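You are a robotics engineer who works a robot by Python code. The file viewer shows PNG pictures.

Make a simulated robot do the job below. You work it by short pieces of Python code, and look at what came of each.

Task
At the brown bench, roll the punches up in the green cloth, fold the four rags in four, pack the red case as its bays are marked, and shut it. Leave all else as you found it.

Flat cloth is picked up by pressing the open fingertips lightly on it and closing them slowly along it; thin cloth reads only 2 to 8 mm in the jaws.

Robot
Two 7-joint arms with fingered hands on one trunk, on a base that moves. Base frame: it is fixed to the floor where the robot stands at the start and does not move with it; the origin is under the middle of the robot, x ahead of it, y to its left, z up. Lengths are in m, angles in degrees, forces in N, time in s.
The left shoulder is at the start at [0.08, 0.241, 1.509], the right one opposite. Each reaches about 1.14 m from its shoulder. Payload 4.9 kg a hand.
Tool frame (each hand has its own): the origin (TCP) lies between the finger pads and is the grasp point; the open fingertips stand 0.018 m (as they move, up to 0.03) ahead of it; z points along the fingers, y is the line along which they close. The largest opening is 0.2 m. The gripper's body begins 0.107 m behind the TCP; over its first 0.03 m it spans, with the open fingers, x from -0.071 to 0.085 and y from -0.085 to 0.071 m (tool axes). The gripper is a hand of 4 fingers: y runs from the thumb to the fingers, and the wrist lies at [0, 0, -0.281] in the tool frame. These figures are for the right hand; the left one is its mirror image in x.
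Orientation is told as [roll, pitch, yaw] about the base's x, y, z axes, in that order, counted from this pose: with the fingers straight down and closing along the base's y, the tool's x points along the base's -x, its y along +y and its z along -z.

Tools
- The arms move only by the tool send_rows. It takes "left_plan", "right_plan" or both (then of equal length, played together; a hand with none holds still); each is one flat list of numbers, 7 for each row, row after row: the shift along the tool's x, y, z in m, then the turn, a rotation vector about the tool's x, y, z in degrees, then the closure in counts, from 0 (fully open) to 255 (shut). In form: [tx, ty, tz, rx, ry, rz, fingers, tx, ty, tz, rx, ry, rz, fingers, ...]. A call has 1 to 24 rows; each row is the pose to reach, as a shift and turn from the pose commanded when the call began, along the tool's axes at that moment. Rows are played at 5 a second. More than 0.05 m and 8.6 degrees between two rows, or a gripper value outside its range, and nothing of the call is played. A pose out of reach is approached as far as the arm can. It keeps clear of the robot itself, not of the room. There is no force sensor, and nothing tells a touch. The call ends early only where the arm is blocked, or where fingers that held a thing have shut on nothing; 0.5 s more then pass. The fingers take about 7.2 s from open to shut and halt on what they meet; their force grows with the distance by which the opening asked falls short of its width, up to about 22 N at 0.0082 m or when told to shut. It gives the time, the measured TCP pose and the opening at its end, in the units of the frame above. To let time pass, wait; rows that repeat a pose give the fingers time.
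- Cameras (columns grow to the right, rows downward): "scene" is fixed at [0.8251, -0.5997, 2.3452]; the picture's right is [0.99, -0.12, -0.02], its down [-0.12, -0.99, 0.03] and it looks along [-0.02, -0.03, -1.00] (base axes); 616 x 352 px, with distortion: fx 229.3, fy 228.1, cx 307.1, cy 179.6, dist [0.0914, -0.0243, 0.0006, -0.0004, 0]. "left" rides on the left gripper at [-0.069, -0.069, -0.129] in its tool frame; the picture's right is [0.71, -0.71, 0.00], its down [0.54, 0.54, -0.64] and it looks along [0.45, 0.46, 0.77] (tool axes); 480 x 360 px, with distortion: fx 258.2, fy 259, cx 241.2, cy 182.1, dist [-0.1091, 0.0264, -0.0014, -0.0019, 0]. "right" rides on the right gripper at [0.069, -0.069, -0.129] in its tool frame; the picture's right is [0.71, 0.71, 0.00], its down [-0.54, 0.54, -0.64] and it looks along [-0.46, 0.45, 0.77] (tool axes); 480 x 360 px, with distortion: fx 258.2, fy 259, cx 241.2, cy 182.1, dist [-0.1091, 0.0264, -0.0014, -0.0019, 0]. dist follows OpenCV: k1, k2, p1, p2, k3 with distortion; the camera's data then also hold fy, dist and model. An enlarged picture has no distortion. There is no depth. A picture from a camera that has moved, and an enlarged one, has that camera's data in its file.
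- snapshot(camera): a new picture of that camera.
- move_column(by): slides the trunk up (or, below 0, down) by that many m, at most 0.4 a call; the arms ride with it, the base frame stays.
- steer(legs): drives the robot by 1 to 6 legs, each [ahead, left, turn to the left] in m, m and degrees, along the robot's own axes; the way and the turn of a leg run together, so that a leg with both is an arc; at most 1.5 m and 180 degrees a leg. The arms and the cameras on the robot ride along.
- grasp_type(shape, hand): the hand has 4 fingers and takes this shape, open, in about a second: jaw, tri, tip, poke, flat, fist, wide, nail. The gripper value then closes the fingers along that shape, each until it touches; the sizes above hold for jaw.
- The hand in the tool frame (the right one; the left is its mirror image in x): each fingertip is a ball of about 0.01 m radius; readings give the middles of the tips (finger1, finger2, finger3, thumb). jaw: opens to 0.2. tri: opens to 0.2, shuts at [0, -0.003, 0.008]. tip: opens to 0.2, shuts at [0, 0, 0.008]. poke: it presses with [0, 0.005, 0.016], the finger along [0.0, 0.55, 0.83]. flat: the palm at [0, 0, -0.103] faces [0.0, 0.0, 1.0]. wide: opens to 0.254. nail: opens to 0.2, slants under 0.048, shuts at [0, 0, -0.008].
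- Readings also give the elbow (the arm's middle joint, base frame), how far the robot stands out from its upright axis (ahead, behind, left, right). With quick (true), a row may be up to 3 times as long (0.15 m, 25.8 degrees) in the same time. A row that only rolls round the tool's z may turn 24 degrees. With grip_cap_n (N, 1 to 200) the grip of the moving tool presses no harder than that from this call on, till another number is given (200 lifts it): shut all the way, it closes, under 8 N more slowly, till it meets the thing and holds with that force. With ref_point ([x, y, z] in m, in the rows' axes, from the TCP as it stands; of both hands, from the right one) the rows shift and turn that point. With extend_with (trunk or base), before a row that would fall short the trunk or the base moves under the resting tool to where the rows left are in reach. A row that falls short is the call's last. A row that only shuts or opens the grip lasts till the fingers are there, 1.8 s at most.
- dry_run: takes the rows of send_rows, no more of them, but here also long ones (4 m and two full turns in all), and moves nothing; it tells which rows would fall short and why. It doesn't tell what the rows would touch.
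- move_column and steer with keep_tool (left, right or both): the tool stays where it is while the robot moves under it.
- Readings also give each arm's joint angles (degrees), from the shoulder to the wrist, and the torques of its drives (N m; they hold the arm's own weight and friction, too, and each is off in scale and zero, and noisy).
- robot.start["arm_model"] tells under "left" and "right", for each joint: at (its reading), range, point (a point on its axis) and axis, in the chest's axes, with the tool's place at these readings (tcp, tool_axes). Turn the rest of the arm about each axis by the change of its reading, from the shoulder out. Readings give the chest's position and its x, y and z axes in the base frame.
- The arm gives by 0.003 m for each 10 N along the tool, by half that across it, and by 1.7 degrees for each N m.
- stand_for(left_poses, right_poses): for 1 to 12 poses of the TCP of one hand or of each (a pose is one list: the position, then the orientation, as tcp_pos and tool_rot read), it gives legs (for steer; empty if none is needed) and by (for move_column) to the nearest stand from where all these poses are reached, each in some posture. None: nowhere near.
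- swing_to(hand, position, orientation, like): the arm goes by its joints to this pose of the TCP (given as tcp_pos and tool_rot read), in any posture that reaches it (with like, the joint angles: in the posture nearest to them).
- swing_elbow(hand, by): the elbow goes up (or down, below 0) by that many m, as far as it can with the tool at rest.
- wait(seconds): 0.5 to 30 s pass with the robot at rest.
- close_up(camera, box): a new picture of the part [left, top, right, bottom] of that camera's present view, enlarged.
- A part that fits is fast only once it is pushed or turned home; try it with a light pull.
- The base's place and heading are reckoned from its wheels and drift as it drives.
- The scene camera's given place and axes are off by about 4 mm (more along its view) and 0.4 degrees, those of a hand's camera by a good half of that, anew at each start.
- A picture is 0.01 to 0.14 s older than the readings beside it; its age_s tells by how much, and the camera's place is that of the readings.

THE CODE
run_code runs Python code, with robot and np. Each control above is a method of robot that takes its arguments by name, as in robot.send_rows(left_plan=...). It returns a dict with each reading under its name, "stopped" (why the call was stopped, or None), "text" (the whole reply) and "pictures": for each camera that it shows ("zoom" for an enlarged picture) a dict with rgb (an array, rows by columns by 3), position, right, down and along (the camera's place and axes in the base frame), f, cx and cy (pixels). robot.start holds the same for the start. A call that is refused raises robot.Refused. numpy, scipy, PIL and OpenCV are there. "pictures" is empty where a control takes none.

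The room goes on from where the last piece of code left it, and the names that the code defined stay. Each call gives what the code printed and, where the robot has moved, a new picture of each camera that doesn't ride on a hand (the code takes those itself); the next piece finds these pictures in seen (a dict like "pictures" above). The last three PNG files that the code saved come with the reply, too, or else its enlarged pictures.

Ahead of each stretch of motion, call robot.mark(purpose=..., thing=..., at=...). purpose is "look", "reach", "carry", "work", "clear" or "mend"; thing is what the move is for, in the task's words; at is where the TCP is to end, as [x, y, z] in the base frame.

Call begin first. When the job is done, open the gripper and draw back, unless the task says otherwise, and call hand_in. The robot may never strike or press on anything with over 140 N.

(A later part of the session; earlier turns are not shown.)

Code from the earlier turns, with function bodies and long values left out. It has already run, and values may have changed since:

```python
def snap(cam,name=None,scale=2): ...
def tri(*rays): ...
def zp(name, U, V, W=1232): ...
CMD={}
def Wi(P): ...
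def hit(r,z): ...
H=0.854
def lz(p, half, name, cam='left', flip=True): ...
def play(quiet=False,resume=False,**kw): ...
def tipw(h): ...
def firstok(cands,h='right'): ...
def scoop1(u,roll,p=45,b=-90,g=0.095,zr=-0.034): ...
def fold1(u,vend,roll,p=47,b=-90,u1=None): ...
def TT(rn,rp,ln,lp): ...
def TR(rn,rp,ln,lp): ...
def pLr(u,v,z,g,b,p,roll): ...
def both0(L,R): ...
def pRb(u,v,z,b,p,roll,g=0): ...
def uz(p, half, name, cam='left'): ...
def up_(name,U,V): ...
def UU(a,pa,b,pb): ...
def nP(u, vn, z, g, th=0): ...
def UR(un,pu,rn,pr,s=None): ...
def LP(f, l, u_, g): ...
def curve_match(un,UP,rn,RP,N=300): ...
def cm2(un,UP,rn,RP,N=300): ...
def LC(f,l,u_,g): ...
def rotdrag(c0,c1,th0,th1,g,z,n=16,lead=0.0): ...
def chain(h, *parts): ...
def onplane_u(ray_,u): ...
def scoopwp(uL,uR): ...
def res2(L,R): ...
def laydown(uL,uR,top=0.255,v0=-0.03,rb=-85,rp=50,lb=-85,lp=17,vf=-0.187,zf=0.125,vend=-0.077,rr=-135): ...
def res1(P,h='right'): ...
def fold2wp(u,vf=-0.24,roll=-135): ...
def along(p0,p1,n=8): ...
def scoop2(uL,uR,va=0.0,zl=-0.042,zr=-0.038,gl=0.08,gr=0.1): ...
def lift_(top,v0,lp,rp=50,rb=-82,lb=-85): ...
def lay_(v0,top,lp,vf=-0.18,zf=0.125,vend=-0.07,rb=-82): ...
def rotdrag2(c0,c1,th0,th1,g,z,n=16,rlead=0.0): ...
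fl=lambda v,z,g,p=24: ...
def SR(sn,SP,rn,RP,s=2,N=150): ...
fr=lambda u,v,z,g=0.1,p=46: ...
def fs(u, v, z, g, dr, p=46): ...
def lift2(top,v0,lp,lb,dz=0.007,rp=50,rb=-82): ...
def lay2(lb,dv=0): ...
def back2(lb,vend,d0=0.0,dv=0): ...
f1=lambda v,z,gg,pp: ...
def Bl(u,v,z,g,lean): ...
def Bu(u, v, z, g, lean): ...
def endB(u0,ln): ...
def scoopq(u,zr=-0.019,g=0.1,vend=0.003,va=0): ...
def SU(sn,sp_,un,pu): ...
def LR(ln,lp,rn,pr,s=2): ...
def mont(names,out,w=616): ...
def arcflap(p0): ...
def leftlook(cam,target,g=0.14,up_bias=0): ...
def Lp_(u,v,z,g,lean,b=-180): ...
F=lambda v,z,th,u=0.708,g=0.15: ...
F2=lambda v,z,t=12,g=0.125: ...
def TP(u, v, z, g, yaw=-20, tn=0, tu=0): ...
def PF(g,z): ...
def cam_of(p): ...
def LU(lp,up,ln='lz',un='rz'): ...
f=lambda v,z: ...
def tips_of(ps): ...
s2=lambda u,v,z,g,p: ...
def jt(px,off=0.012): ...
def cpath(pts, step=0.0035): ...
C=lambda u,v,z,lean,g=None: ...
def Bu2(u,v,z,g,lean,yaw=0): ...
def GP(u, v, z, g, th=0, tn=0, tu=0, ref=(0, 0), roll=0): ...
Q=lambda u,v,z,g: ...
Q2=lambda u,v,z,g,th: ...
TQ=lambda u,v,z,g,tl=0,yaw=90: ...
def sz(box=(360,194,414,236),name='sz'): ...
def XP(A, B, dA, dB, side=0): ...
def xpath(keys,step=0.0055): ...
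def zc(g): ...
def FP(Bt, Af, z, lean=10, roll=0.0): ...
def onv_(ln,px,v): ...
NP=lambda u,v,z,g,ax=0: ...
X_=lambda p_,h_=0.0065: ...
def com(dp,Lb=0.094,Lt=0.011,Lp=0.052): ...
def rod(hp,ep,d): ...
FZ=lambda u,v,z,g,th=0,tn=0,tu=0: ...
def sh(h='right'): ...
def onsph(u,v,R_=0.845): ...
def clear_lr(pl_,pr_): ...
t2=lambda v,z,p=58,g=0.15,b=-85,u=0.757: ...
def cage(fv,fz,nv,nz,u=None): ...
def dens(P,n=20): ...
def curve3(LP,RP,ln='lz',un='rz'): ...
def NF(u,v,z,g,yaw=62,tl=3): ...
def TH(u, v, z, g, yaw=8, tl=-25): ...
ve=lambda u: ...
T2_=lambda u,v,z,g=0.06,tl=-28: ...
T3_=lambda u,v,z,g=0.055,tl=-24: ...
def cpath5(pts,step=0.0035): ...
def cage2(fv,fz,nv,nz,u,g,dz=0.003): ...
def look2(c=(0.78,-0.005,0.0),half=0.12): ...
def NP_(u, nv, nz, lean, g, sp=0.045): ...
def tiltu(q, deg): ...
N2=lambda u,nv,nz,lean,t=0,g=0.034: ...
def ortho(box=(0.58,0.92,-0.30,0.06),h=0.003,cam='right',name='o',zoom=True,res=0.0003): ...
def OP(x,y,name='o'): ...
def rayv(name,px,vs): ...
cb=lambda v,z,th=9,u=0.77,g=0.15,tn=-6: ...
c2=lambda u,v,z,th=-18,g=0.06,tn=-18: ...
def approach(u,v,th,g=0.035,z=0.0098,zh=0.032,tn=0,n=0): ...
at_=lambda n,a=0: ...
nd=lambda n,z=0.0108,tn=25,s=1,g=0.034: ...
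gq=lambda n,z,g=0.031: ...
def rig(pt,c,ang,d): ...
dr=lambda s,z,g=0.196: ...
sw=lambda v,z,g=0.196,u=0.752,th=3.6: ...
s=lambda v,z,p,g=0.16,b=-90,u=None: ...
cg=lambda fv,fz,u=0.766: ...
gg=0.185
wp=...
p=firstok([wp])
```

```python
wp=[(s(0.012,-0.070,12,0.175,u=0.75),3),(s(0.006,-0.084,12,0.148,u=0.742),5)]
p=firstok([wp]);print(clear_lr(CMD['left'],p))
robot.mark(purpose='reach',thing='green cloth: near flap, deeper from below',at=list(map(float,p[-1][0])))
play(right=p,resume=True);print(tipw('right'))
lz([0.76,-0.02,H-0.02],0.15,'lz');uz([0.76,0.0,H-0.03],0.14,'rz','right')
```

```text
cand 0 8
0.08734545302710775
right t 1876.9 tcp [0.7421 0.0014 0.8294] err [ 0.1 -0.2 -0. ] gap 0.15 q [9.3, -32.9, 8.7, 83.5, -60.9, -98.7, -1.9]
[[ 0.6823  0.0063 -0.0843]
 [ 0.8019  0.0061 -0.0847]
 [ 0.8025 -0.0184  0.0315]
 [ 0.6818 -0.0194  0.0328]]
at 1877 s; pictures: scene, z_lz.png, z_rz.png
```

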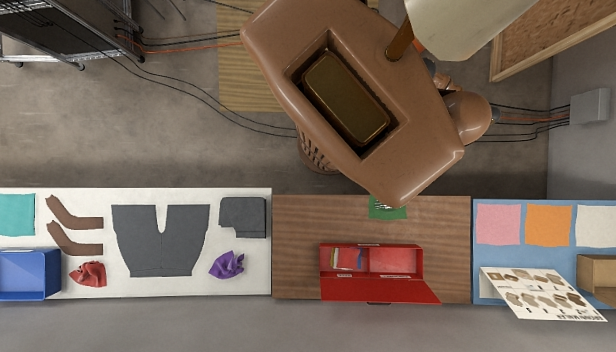

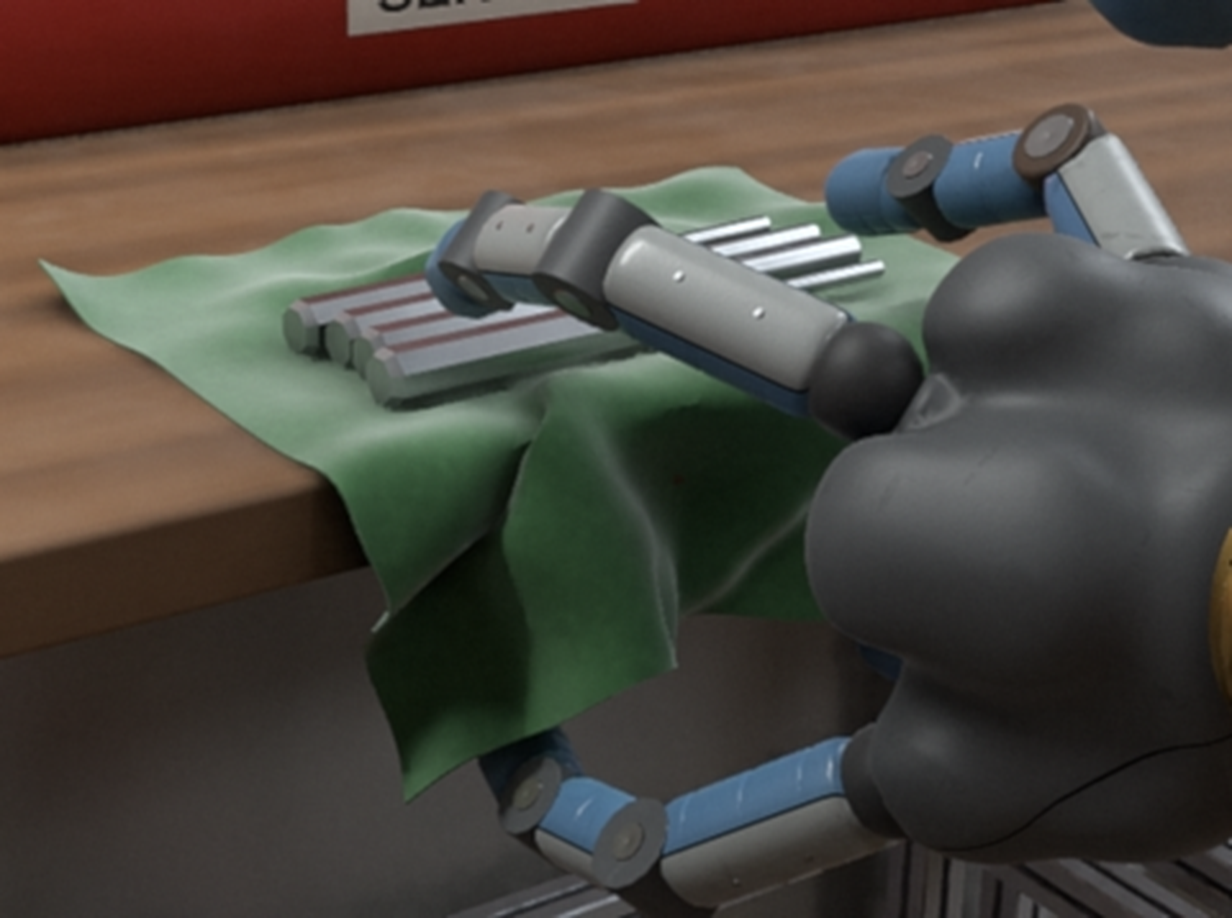

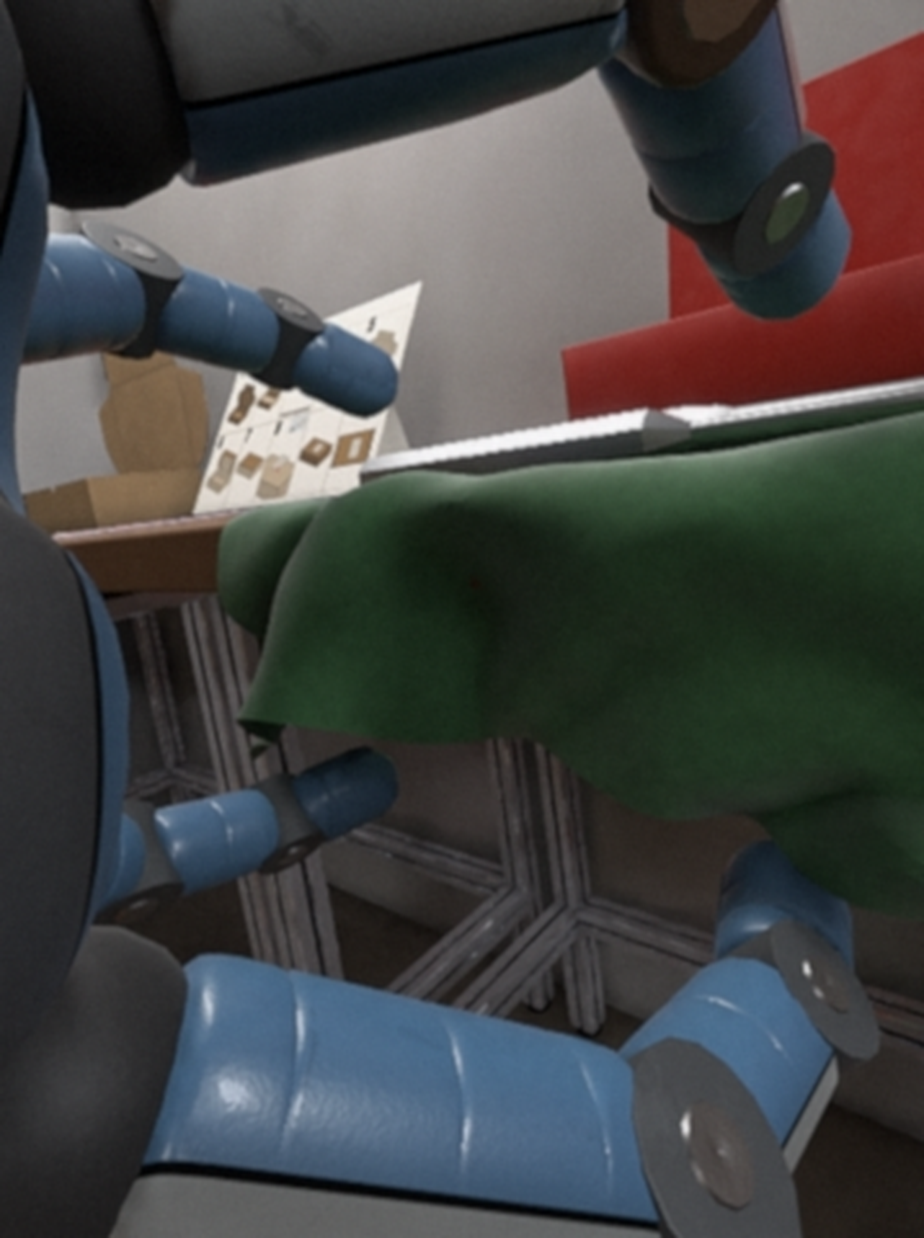

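```python
U0=0.741;gg=0.148
wp=[(s(0.001,-0.064,12,gg),2),(s(0.004,-0.050,12,gg),2),(s(0.014,-0.038,12,gg),2),(s(0.015,-0.016,12,gg),3)]
p=firstok([wp])
robot.mark(purpose='work',thing='green cloth: lift the near flap',at=list(map(float,p[-1][0])))
play(right=p,resume=True);print(tipw('right'))
lz([0.76,-0.02,H],0.15,'lz');uz([0.75,0.0,H-0.0],0.14,'rz','right')
```

```text
cand 0 9
right t 1879.8 tcp [0.7413 0.0109 0.8977] err [0.4 0.3 0.3] gap 0.1455 q [7.8, -38.5, 7.8, 97.6, -60.5, -104.9, -8.5]
[[ 0.6815  0.0157 -0.016 ]
 [ 0.8     0.0164 -0.0146]
 [ 0.7999 -0.0092  0.0988]
 [ 0.6828 -0.0098  0.1003]]
at 1880 s; pictures: scene, z_lz.png, z_rz.png
```

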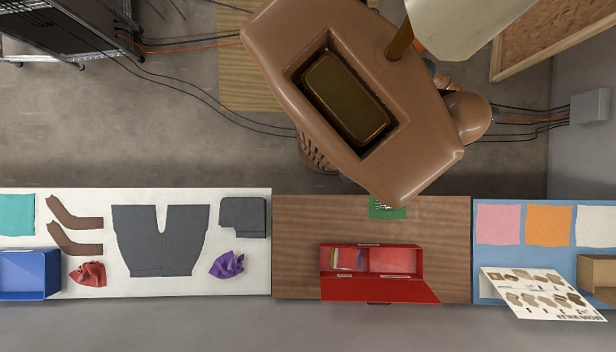

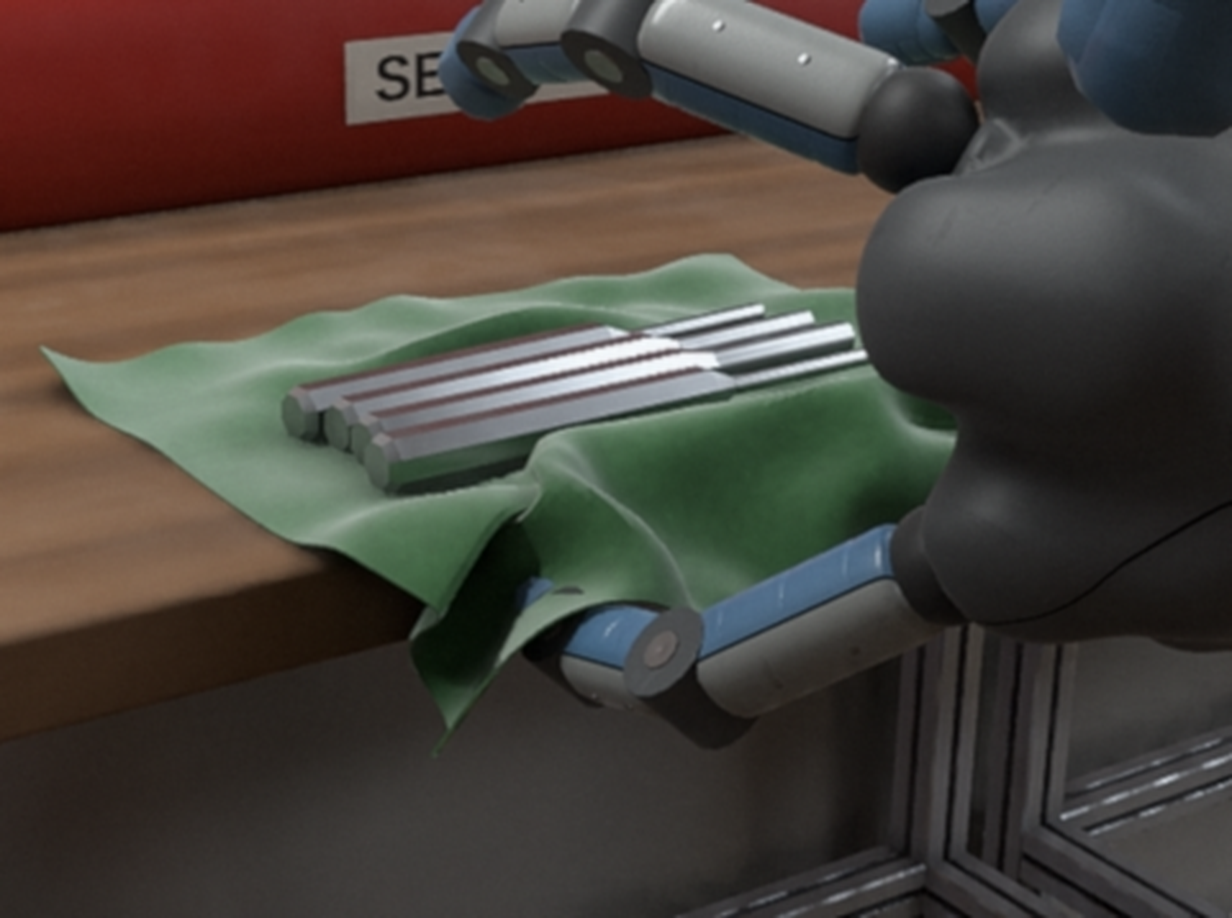

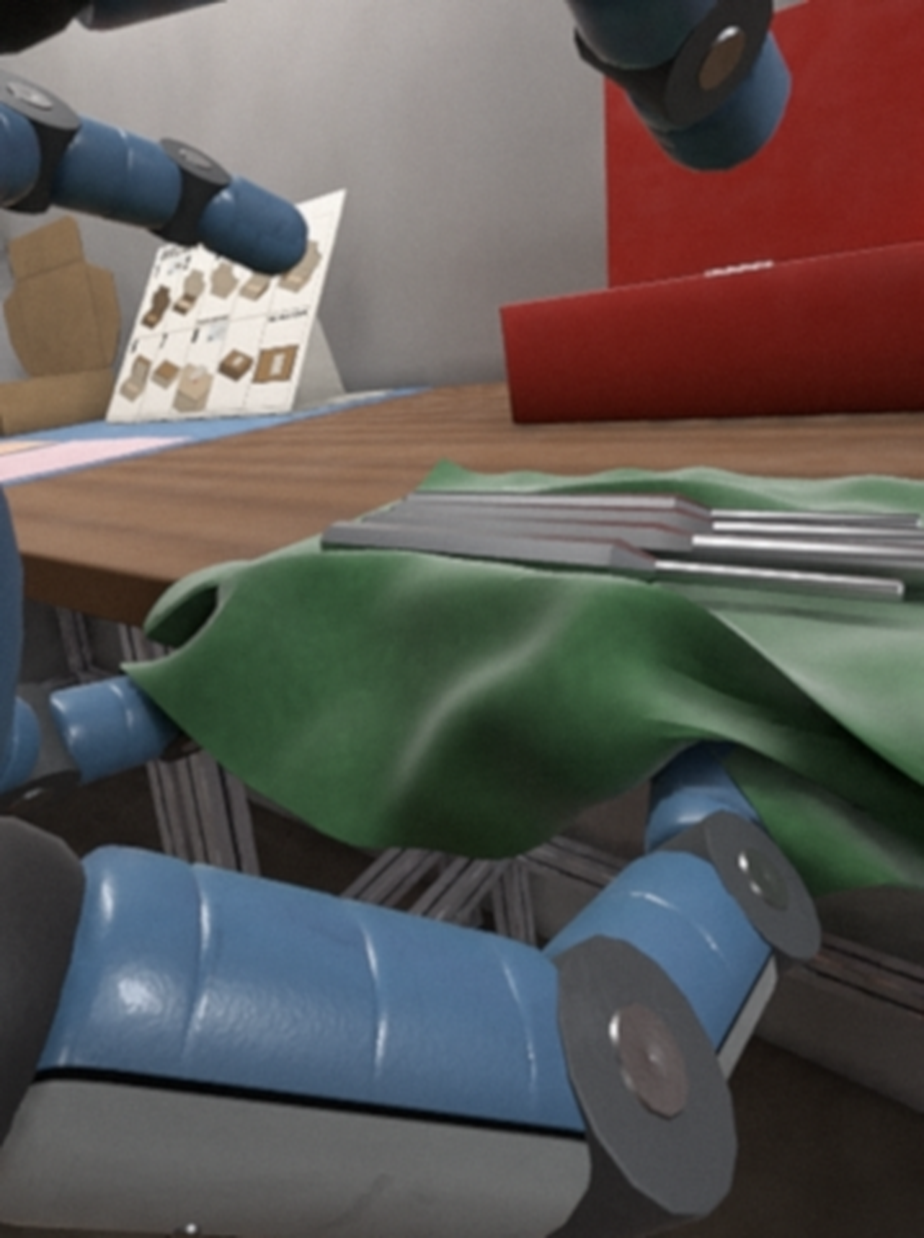

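```python
uz([0.68,0.01,H-0.015],0.065,'rz2','right');snap('right','r');sz((355,185,405,220))
```

```text
at 1880 s; pictures: z_rz2.png, s_r.png, z_sz.png
```

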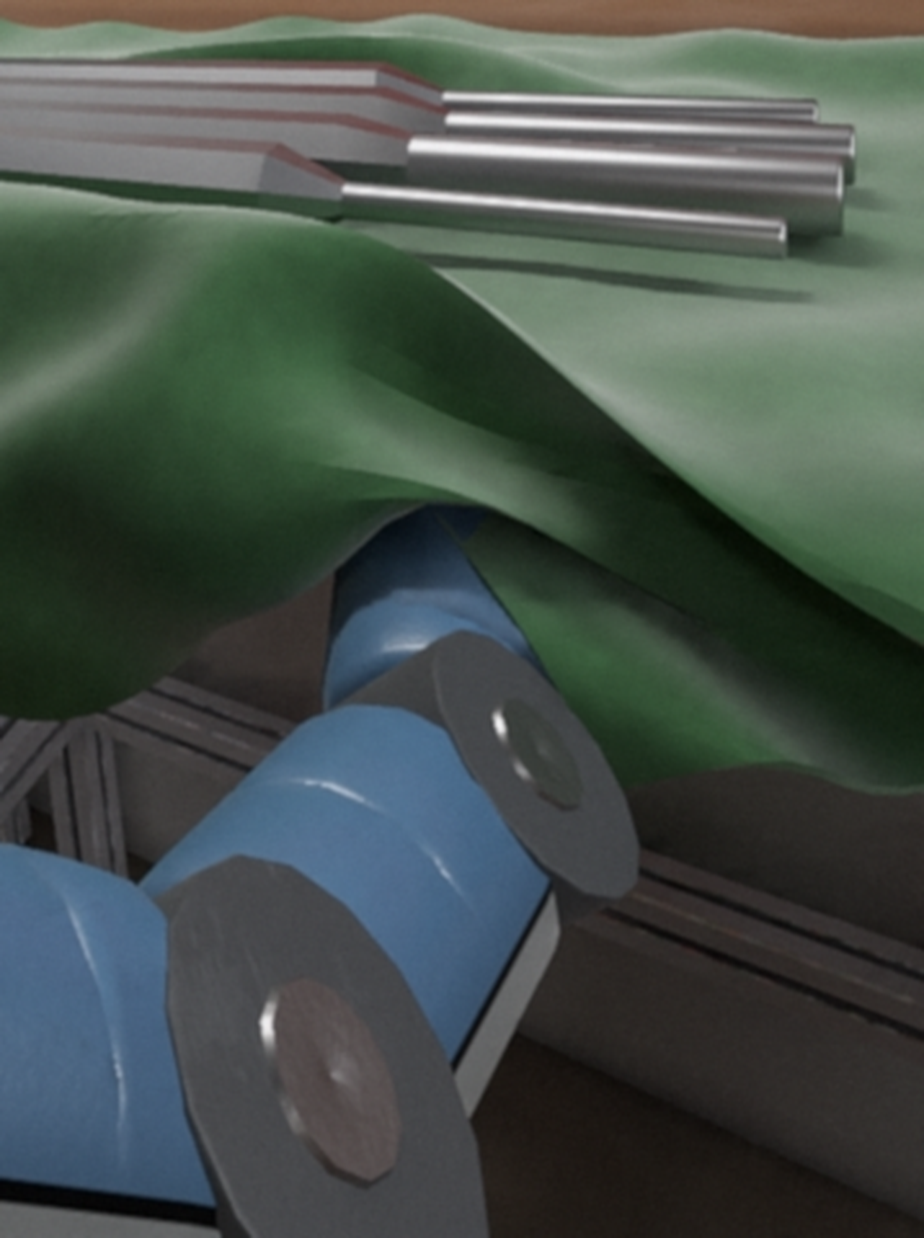

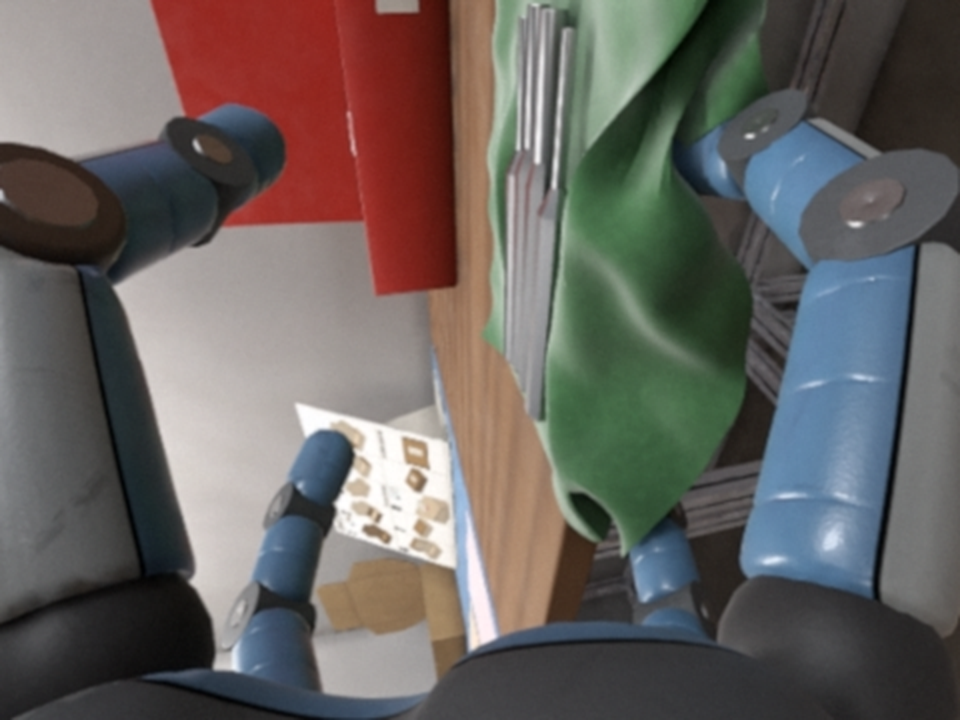

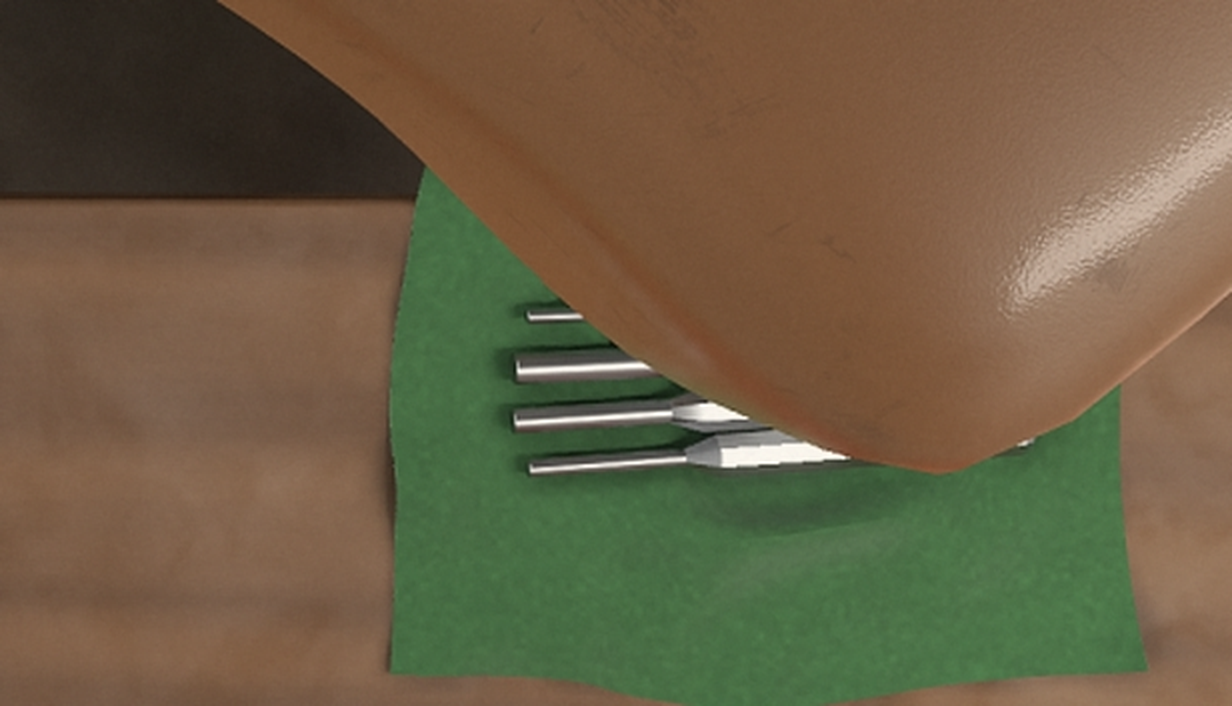

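```python
U0=0.740;gg=0.156
wp=[(s(0.016,-0.096,11,gg),4),(s(-0.015,-0.096,11,gg),3),(s(-0.015,-0.060,12,gg),3),(s(-0.004,-0.051,12,gg),2),(s(0.011,-0.045,12,gg),2),(s(0.013,-0.018,12,gg),3)]
p=firstok([wp]);print(np.array([tips_of(q)[[0,2]][:,1:].ravel() for q in p]).round(3)[3:8])
robot.mark(purpose='work',thing='green cloth: lift the near flap',at=list(map(float,p[-1][0])))
play(right=p,resume=True);print(tipw('right'))
lz([0.76,-0.02,H],0.15,'lz');uz([0.73,0.0,H-0.0],0.14,'rz','right')
```

```text
cand 0 17
[[ 0.016 -0.096 -0.008  0.025]
 [ 0.006 -0.096 -0.018  0.025]
 [-0.005 -0.096 -0.028  0.025]
 [-0.015 -0.096 -0.039  0.025]
 [-0.015 -0.084 -0.039  0.037]]
right t 1883.7 tcp [0.7394 0.008  0.8985] err [-0.6  0.1  0.3] gap 0.1545 q [8.0, -38.9, 7.9, 97.9, -60.5, -104.5, -8.5]
[[ 0.6775  0.0134 -0.0169]
 [ 0.7999  0.0139 -0.0168]
 [ 0.801  -0.0127  0.1031]
 [ 0.6782 -0.013   0.1034]]
at 1884 s; pictures: scene, z_lz.png, z_rz.png
```

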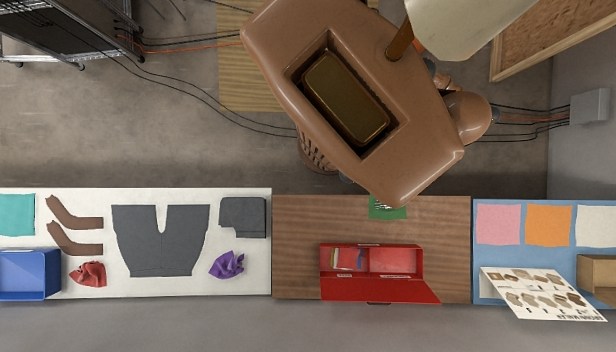

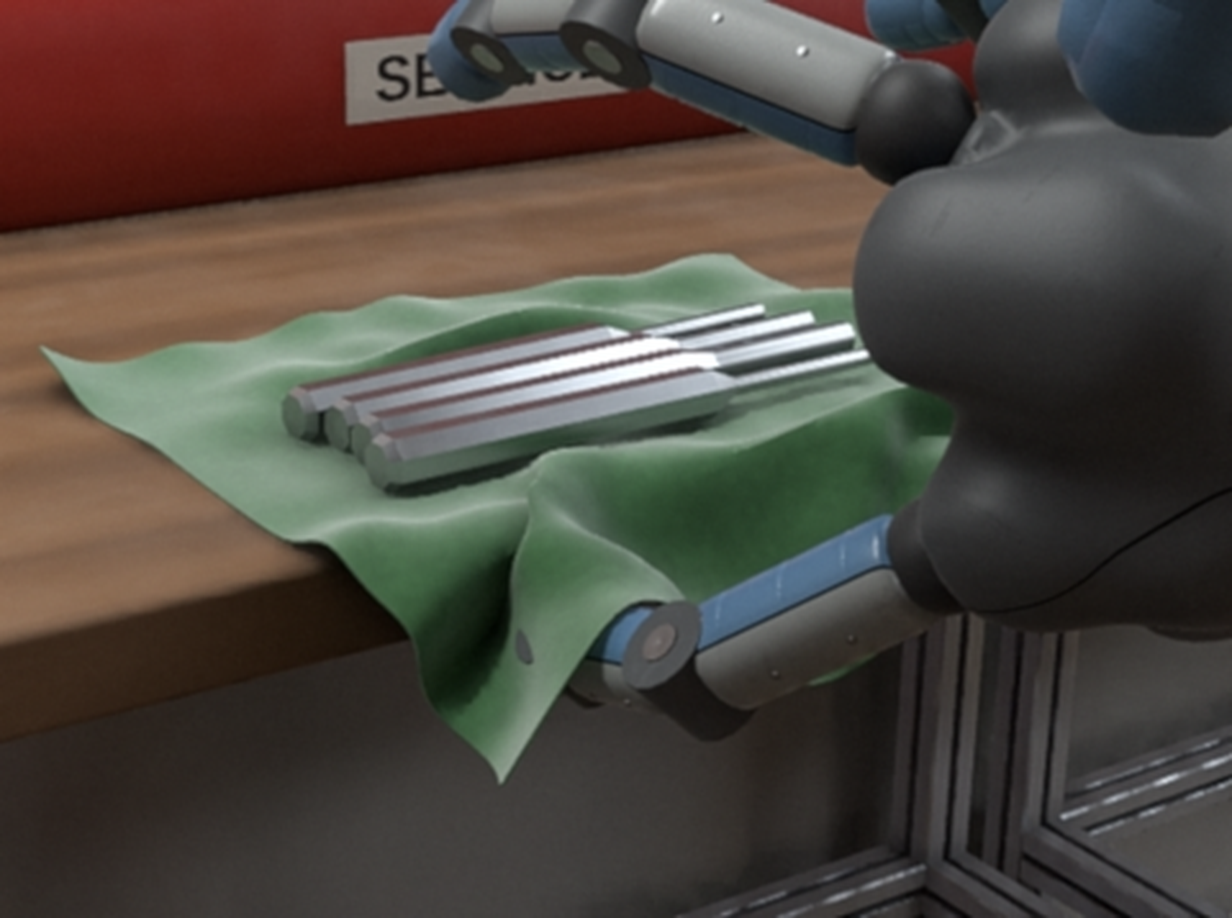

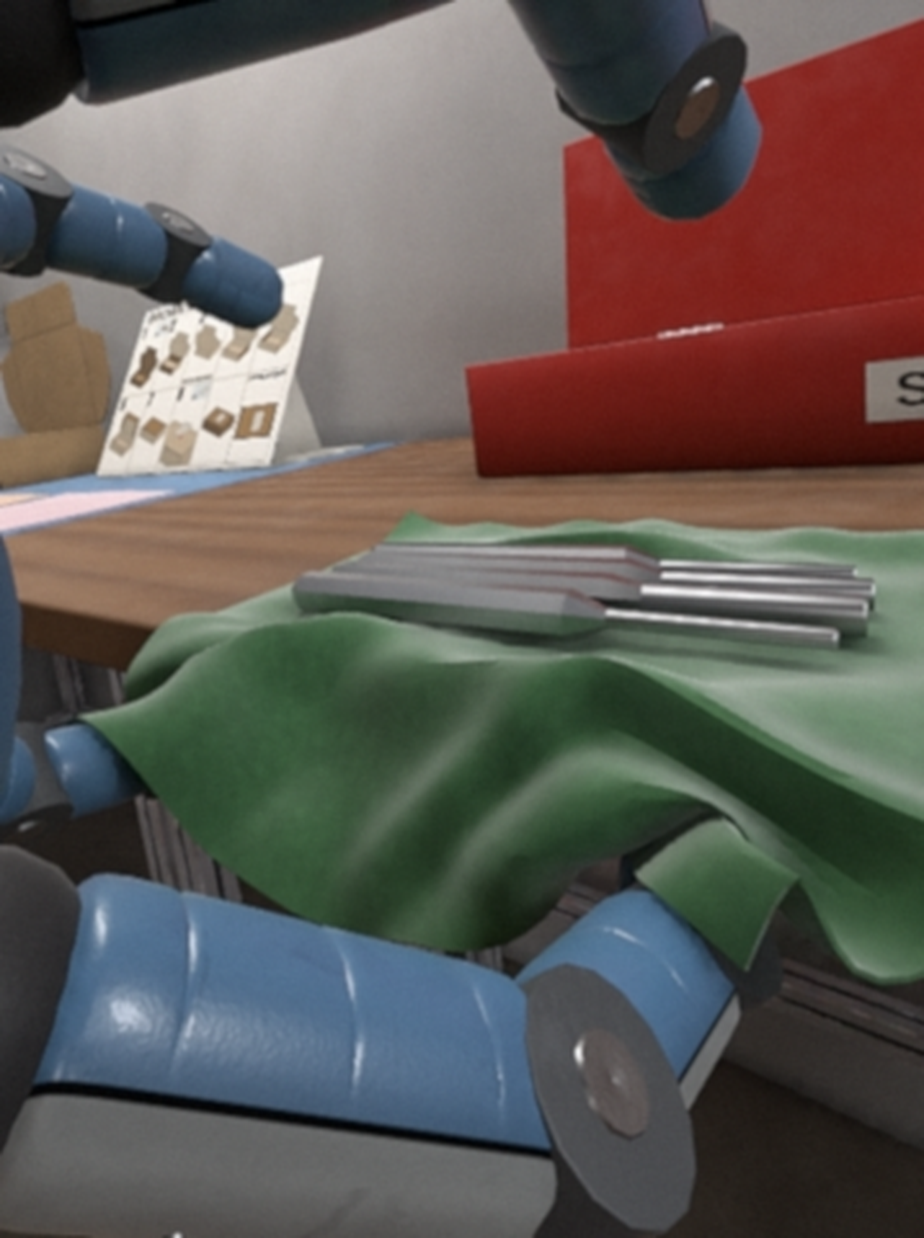

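```python
wp=[(s(0.016,0.002,12,gg),2),(s(0.012,0.024,13,gg),2),(s(-0.002,0.043,14,gg),2),(s(-0.025,0.053,16,gg),2)]
p=firstok([wp]);print(clear_lr(CMD['left'],p))
robot.mark(purpose='work',thing='green cloth: near flap over the punches',at=list(map(float,s(-0.13,0.03,28,gg)[0])))
play(right=p,resume=True);print(tipw('right'))
lz([0.76,-0.03,H+0.02],0.15,'lz');uz([0.73,-0.03,H+0.03],0.14,'rz','right')
```

```text
cand 0 8
0.08523588579063177
right t 1886.0 tcp [ 0.7401 -0.0341  0.9688] err [0.1 0.3 0.1] gap 0.1545 q [9.8, -46.5, 13.3, 113.2, -57.2, -101.2, -17.9]
[[ 0.6782 -0.0243  0.054 ]
 [ 0.8006 -0.0244  0.0539]
 [ 0.8017 -0.059   0.1718]
 [ 0.6789 -0.0587  0.1723]]
at 1887 s; pictures: scene, z_lz.png, z_rz.png
```

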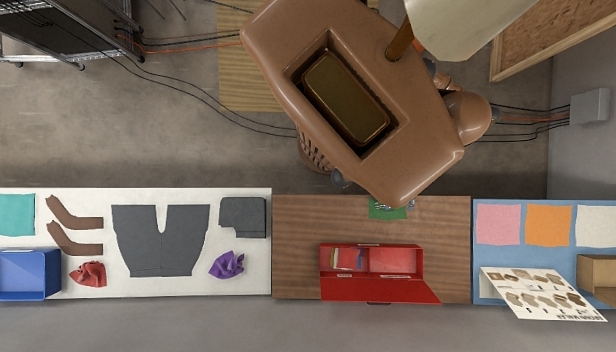

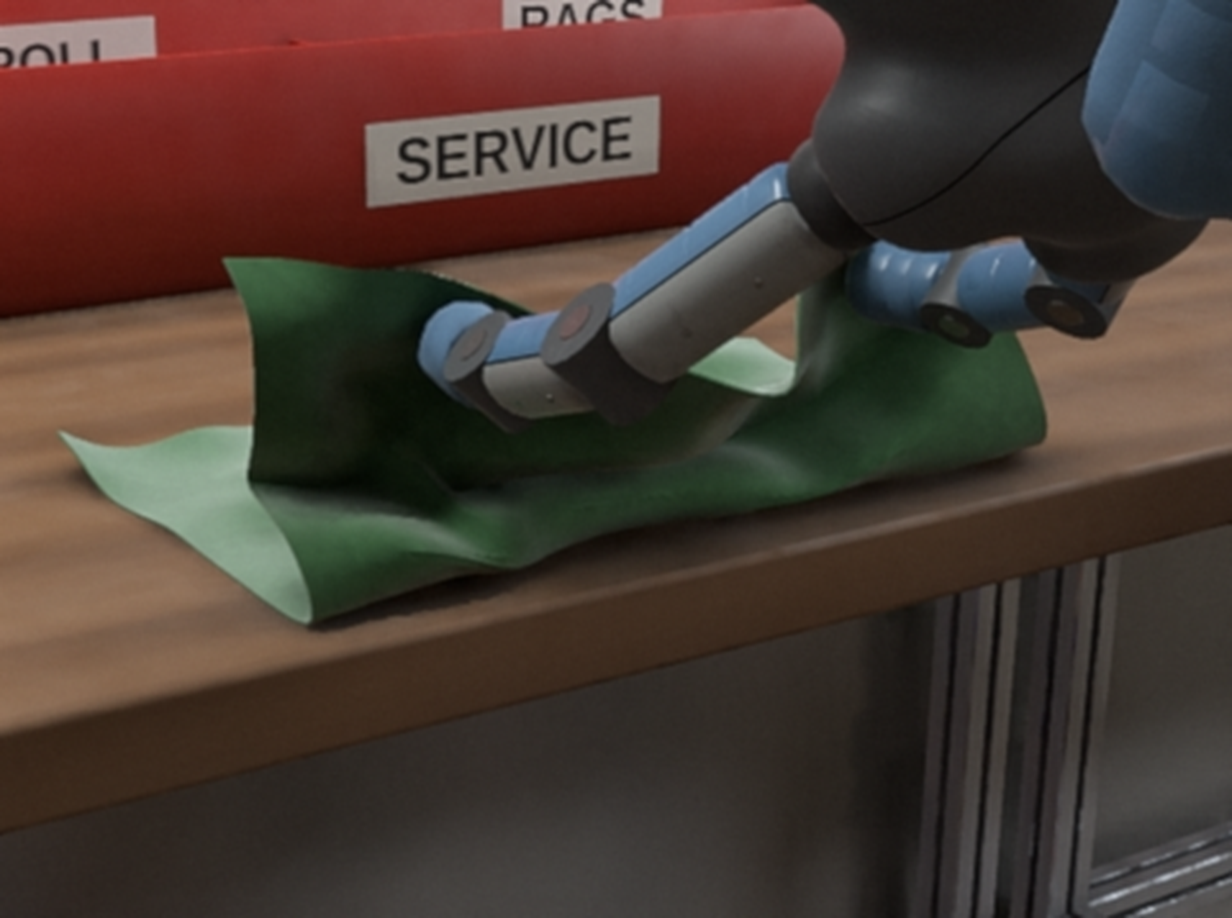

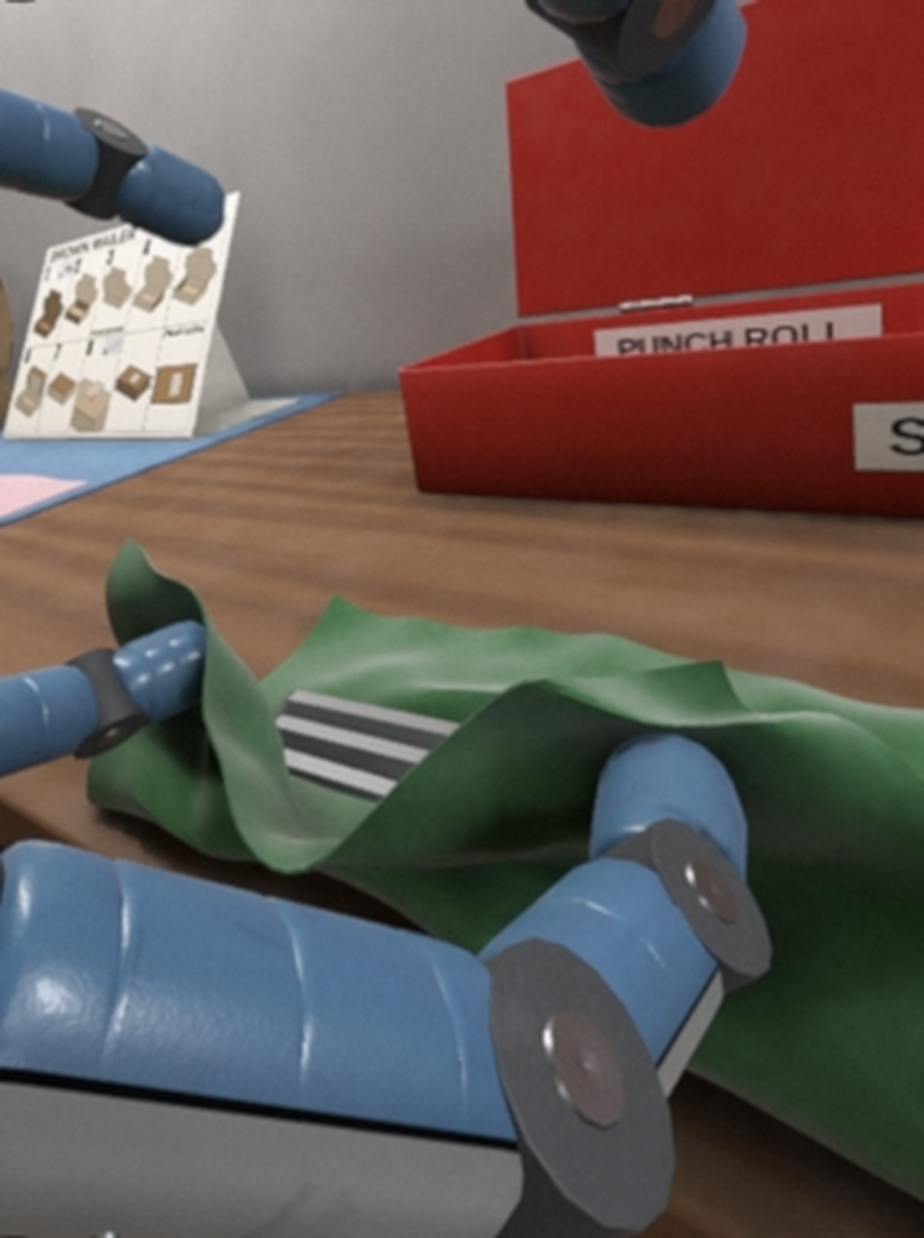

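```python
wp=[(s(-0.047,0.047,20,0.166),2),(s(-0.068,0.037,25,0.176),2),(s(-0.085,0.030,30,0.184),2)]
p=firstok([wp]);print(clear_lr(CMD['left'],p))
play(right=p,resume=True);print(tipw('right'))
lz([0.76,-0.06,H+0.02],0.15,'lz');uz([0.73,-0.06,H+0.01],0.14,'rz','right')
```

```text
cand 0 6
0.09748996403517737
right t 1888.1 tcp [ 0.7402 -0.1139  0.9501] err [ 0.2  0.  -0.1] gap 0.1827 q [9.7, -51.9, 26.3, 116.8, -37.6, -86.2, -23.4]
[[ 0.6681 -0.0846  0.0299]
 [ 0.8117 -0.0856  0.0294]
 [ 0.8125 -0.1564  0.1543]
 [ 0.6676 -0.1569  0.1544]]
at 1888 s; pictures: scene, z_lz.png, z_rz.png
```

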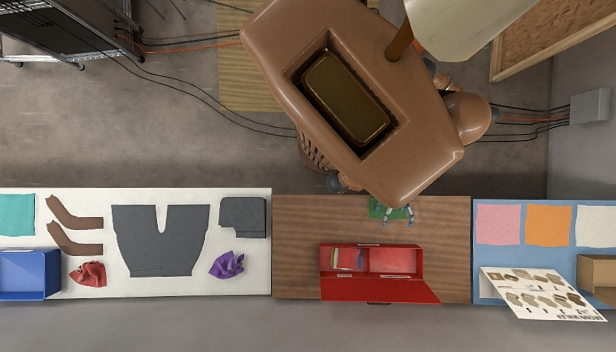

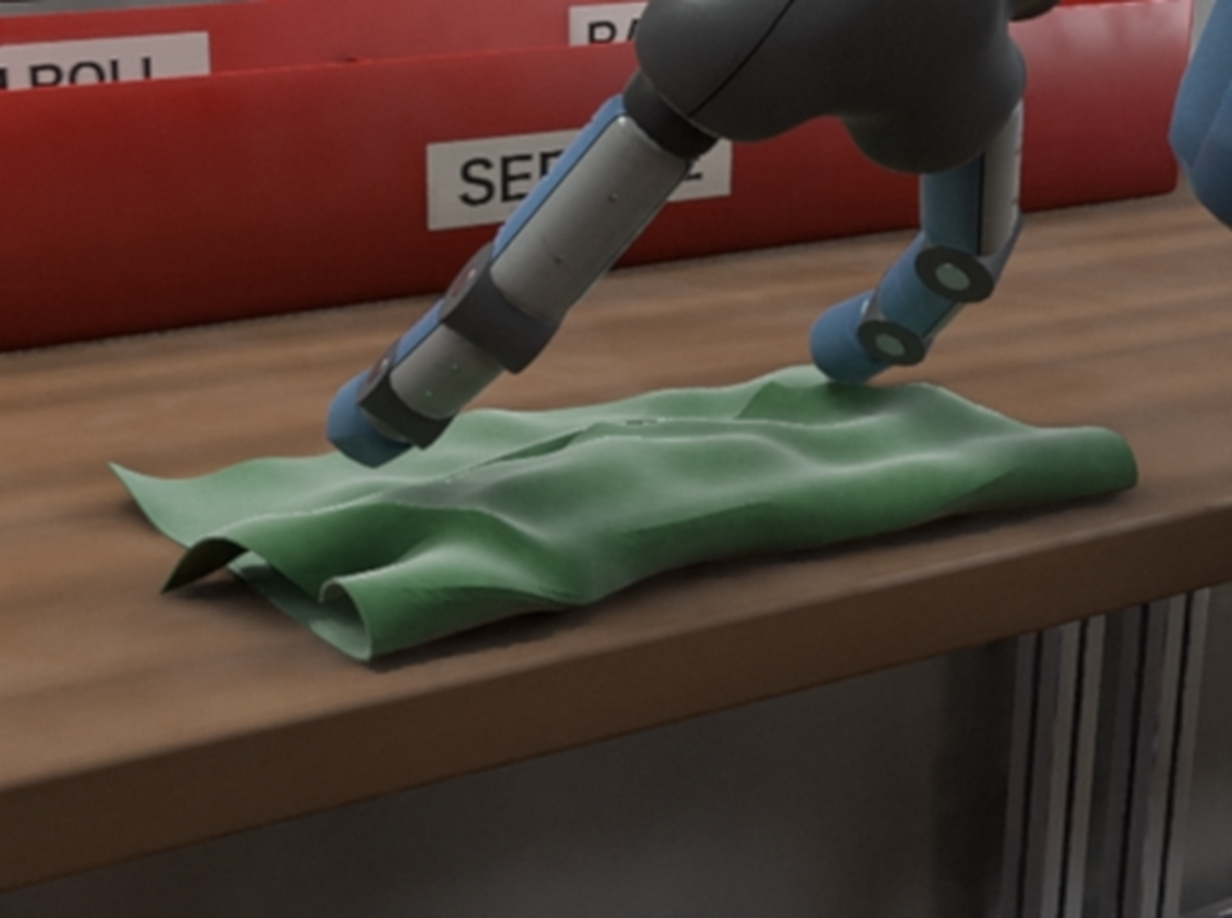

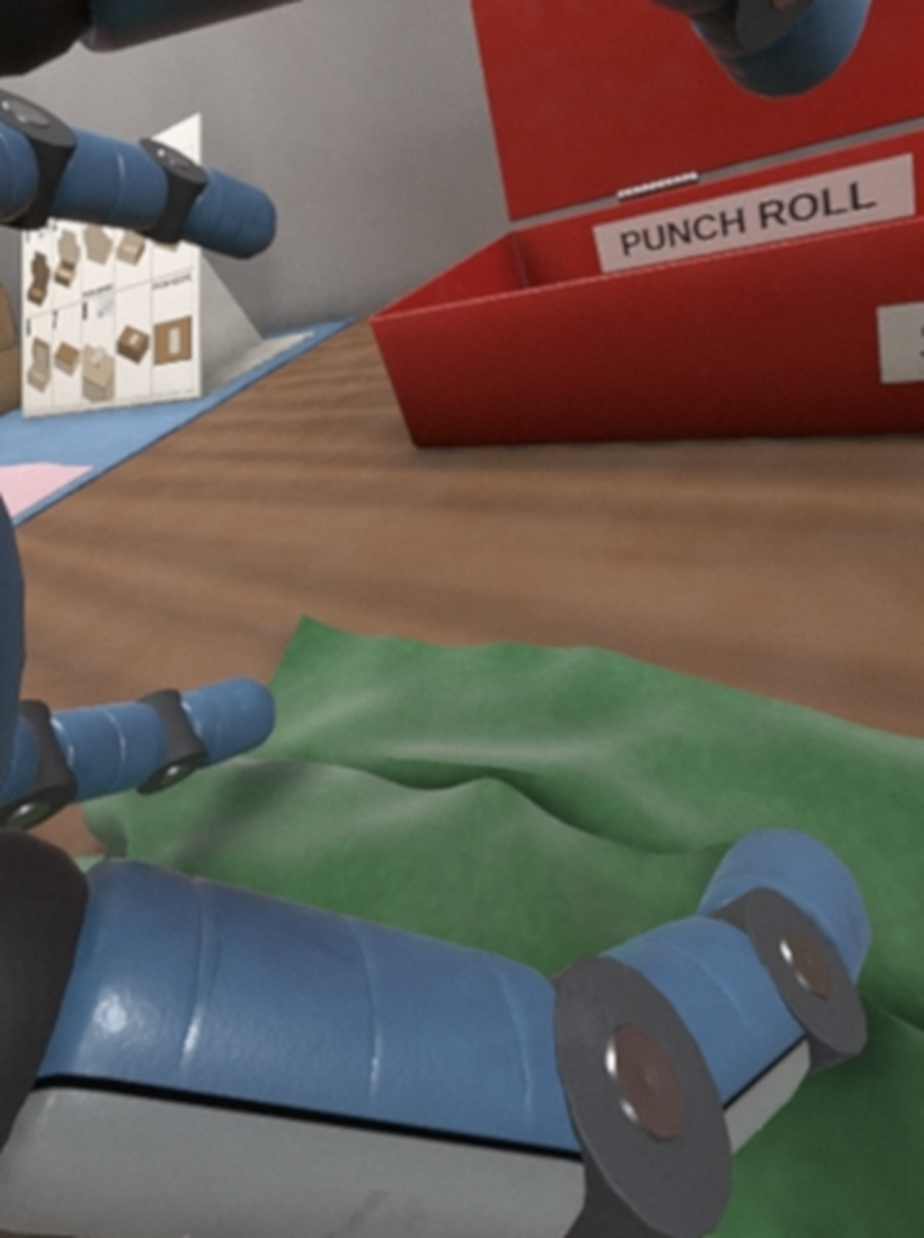

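```python
q=GP(0.765,-0.08,0.10,0.13,0,12)
wp=[(s(-0.088,0.05,36,0.178),2),q]
p=firstok([wp]);print(clear_lr(CMD['left'],p))
robot.mark(purpose='reach',thing='green cloth: far flap',at=list(map(float,q[0])))
play(right=p,resume=True)
ortho((0.58,0.92,-0.22,0.04),0.008);lz([0.76,-0.06,H+0.01],0.15,'lz');sz((355,190,425,248))
```

```text
cand 0 8
0.16612927988473333
right t 1890.2 tcp [ 0.7654 -0.0778  0.9619] err [0.4 0.5 0.1] gap 0.1326 q [10.2, -52.9, 54.1, 124.3, 28.5, -85.4, -54.1]
at 1890 s; pictures: scene, z_o.png, z_lz.png, z_sz.png
```

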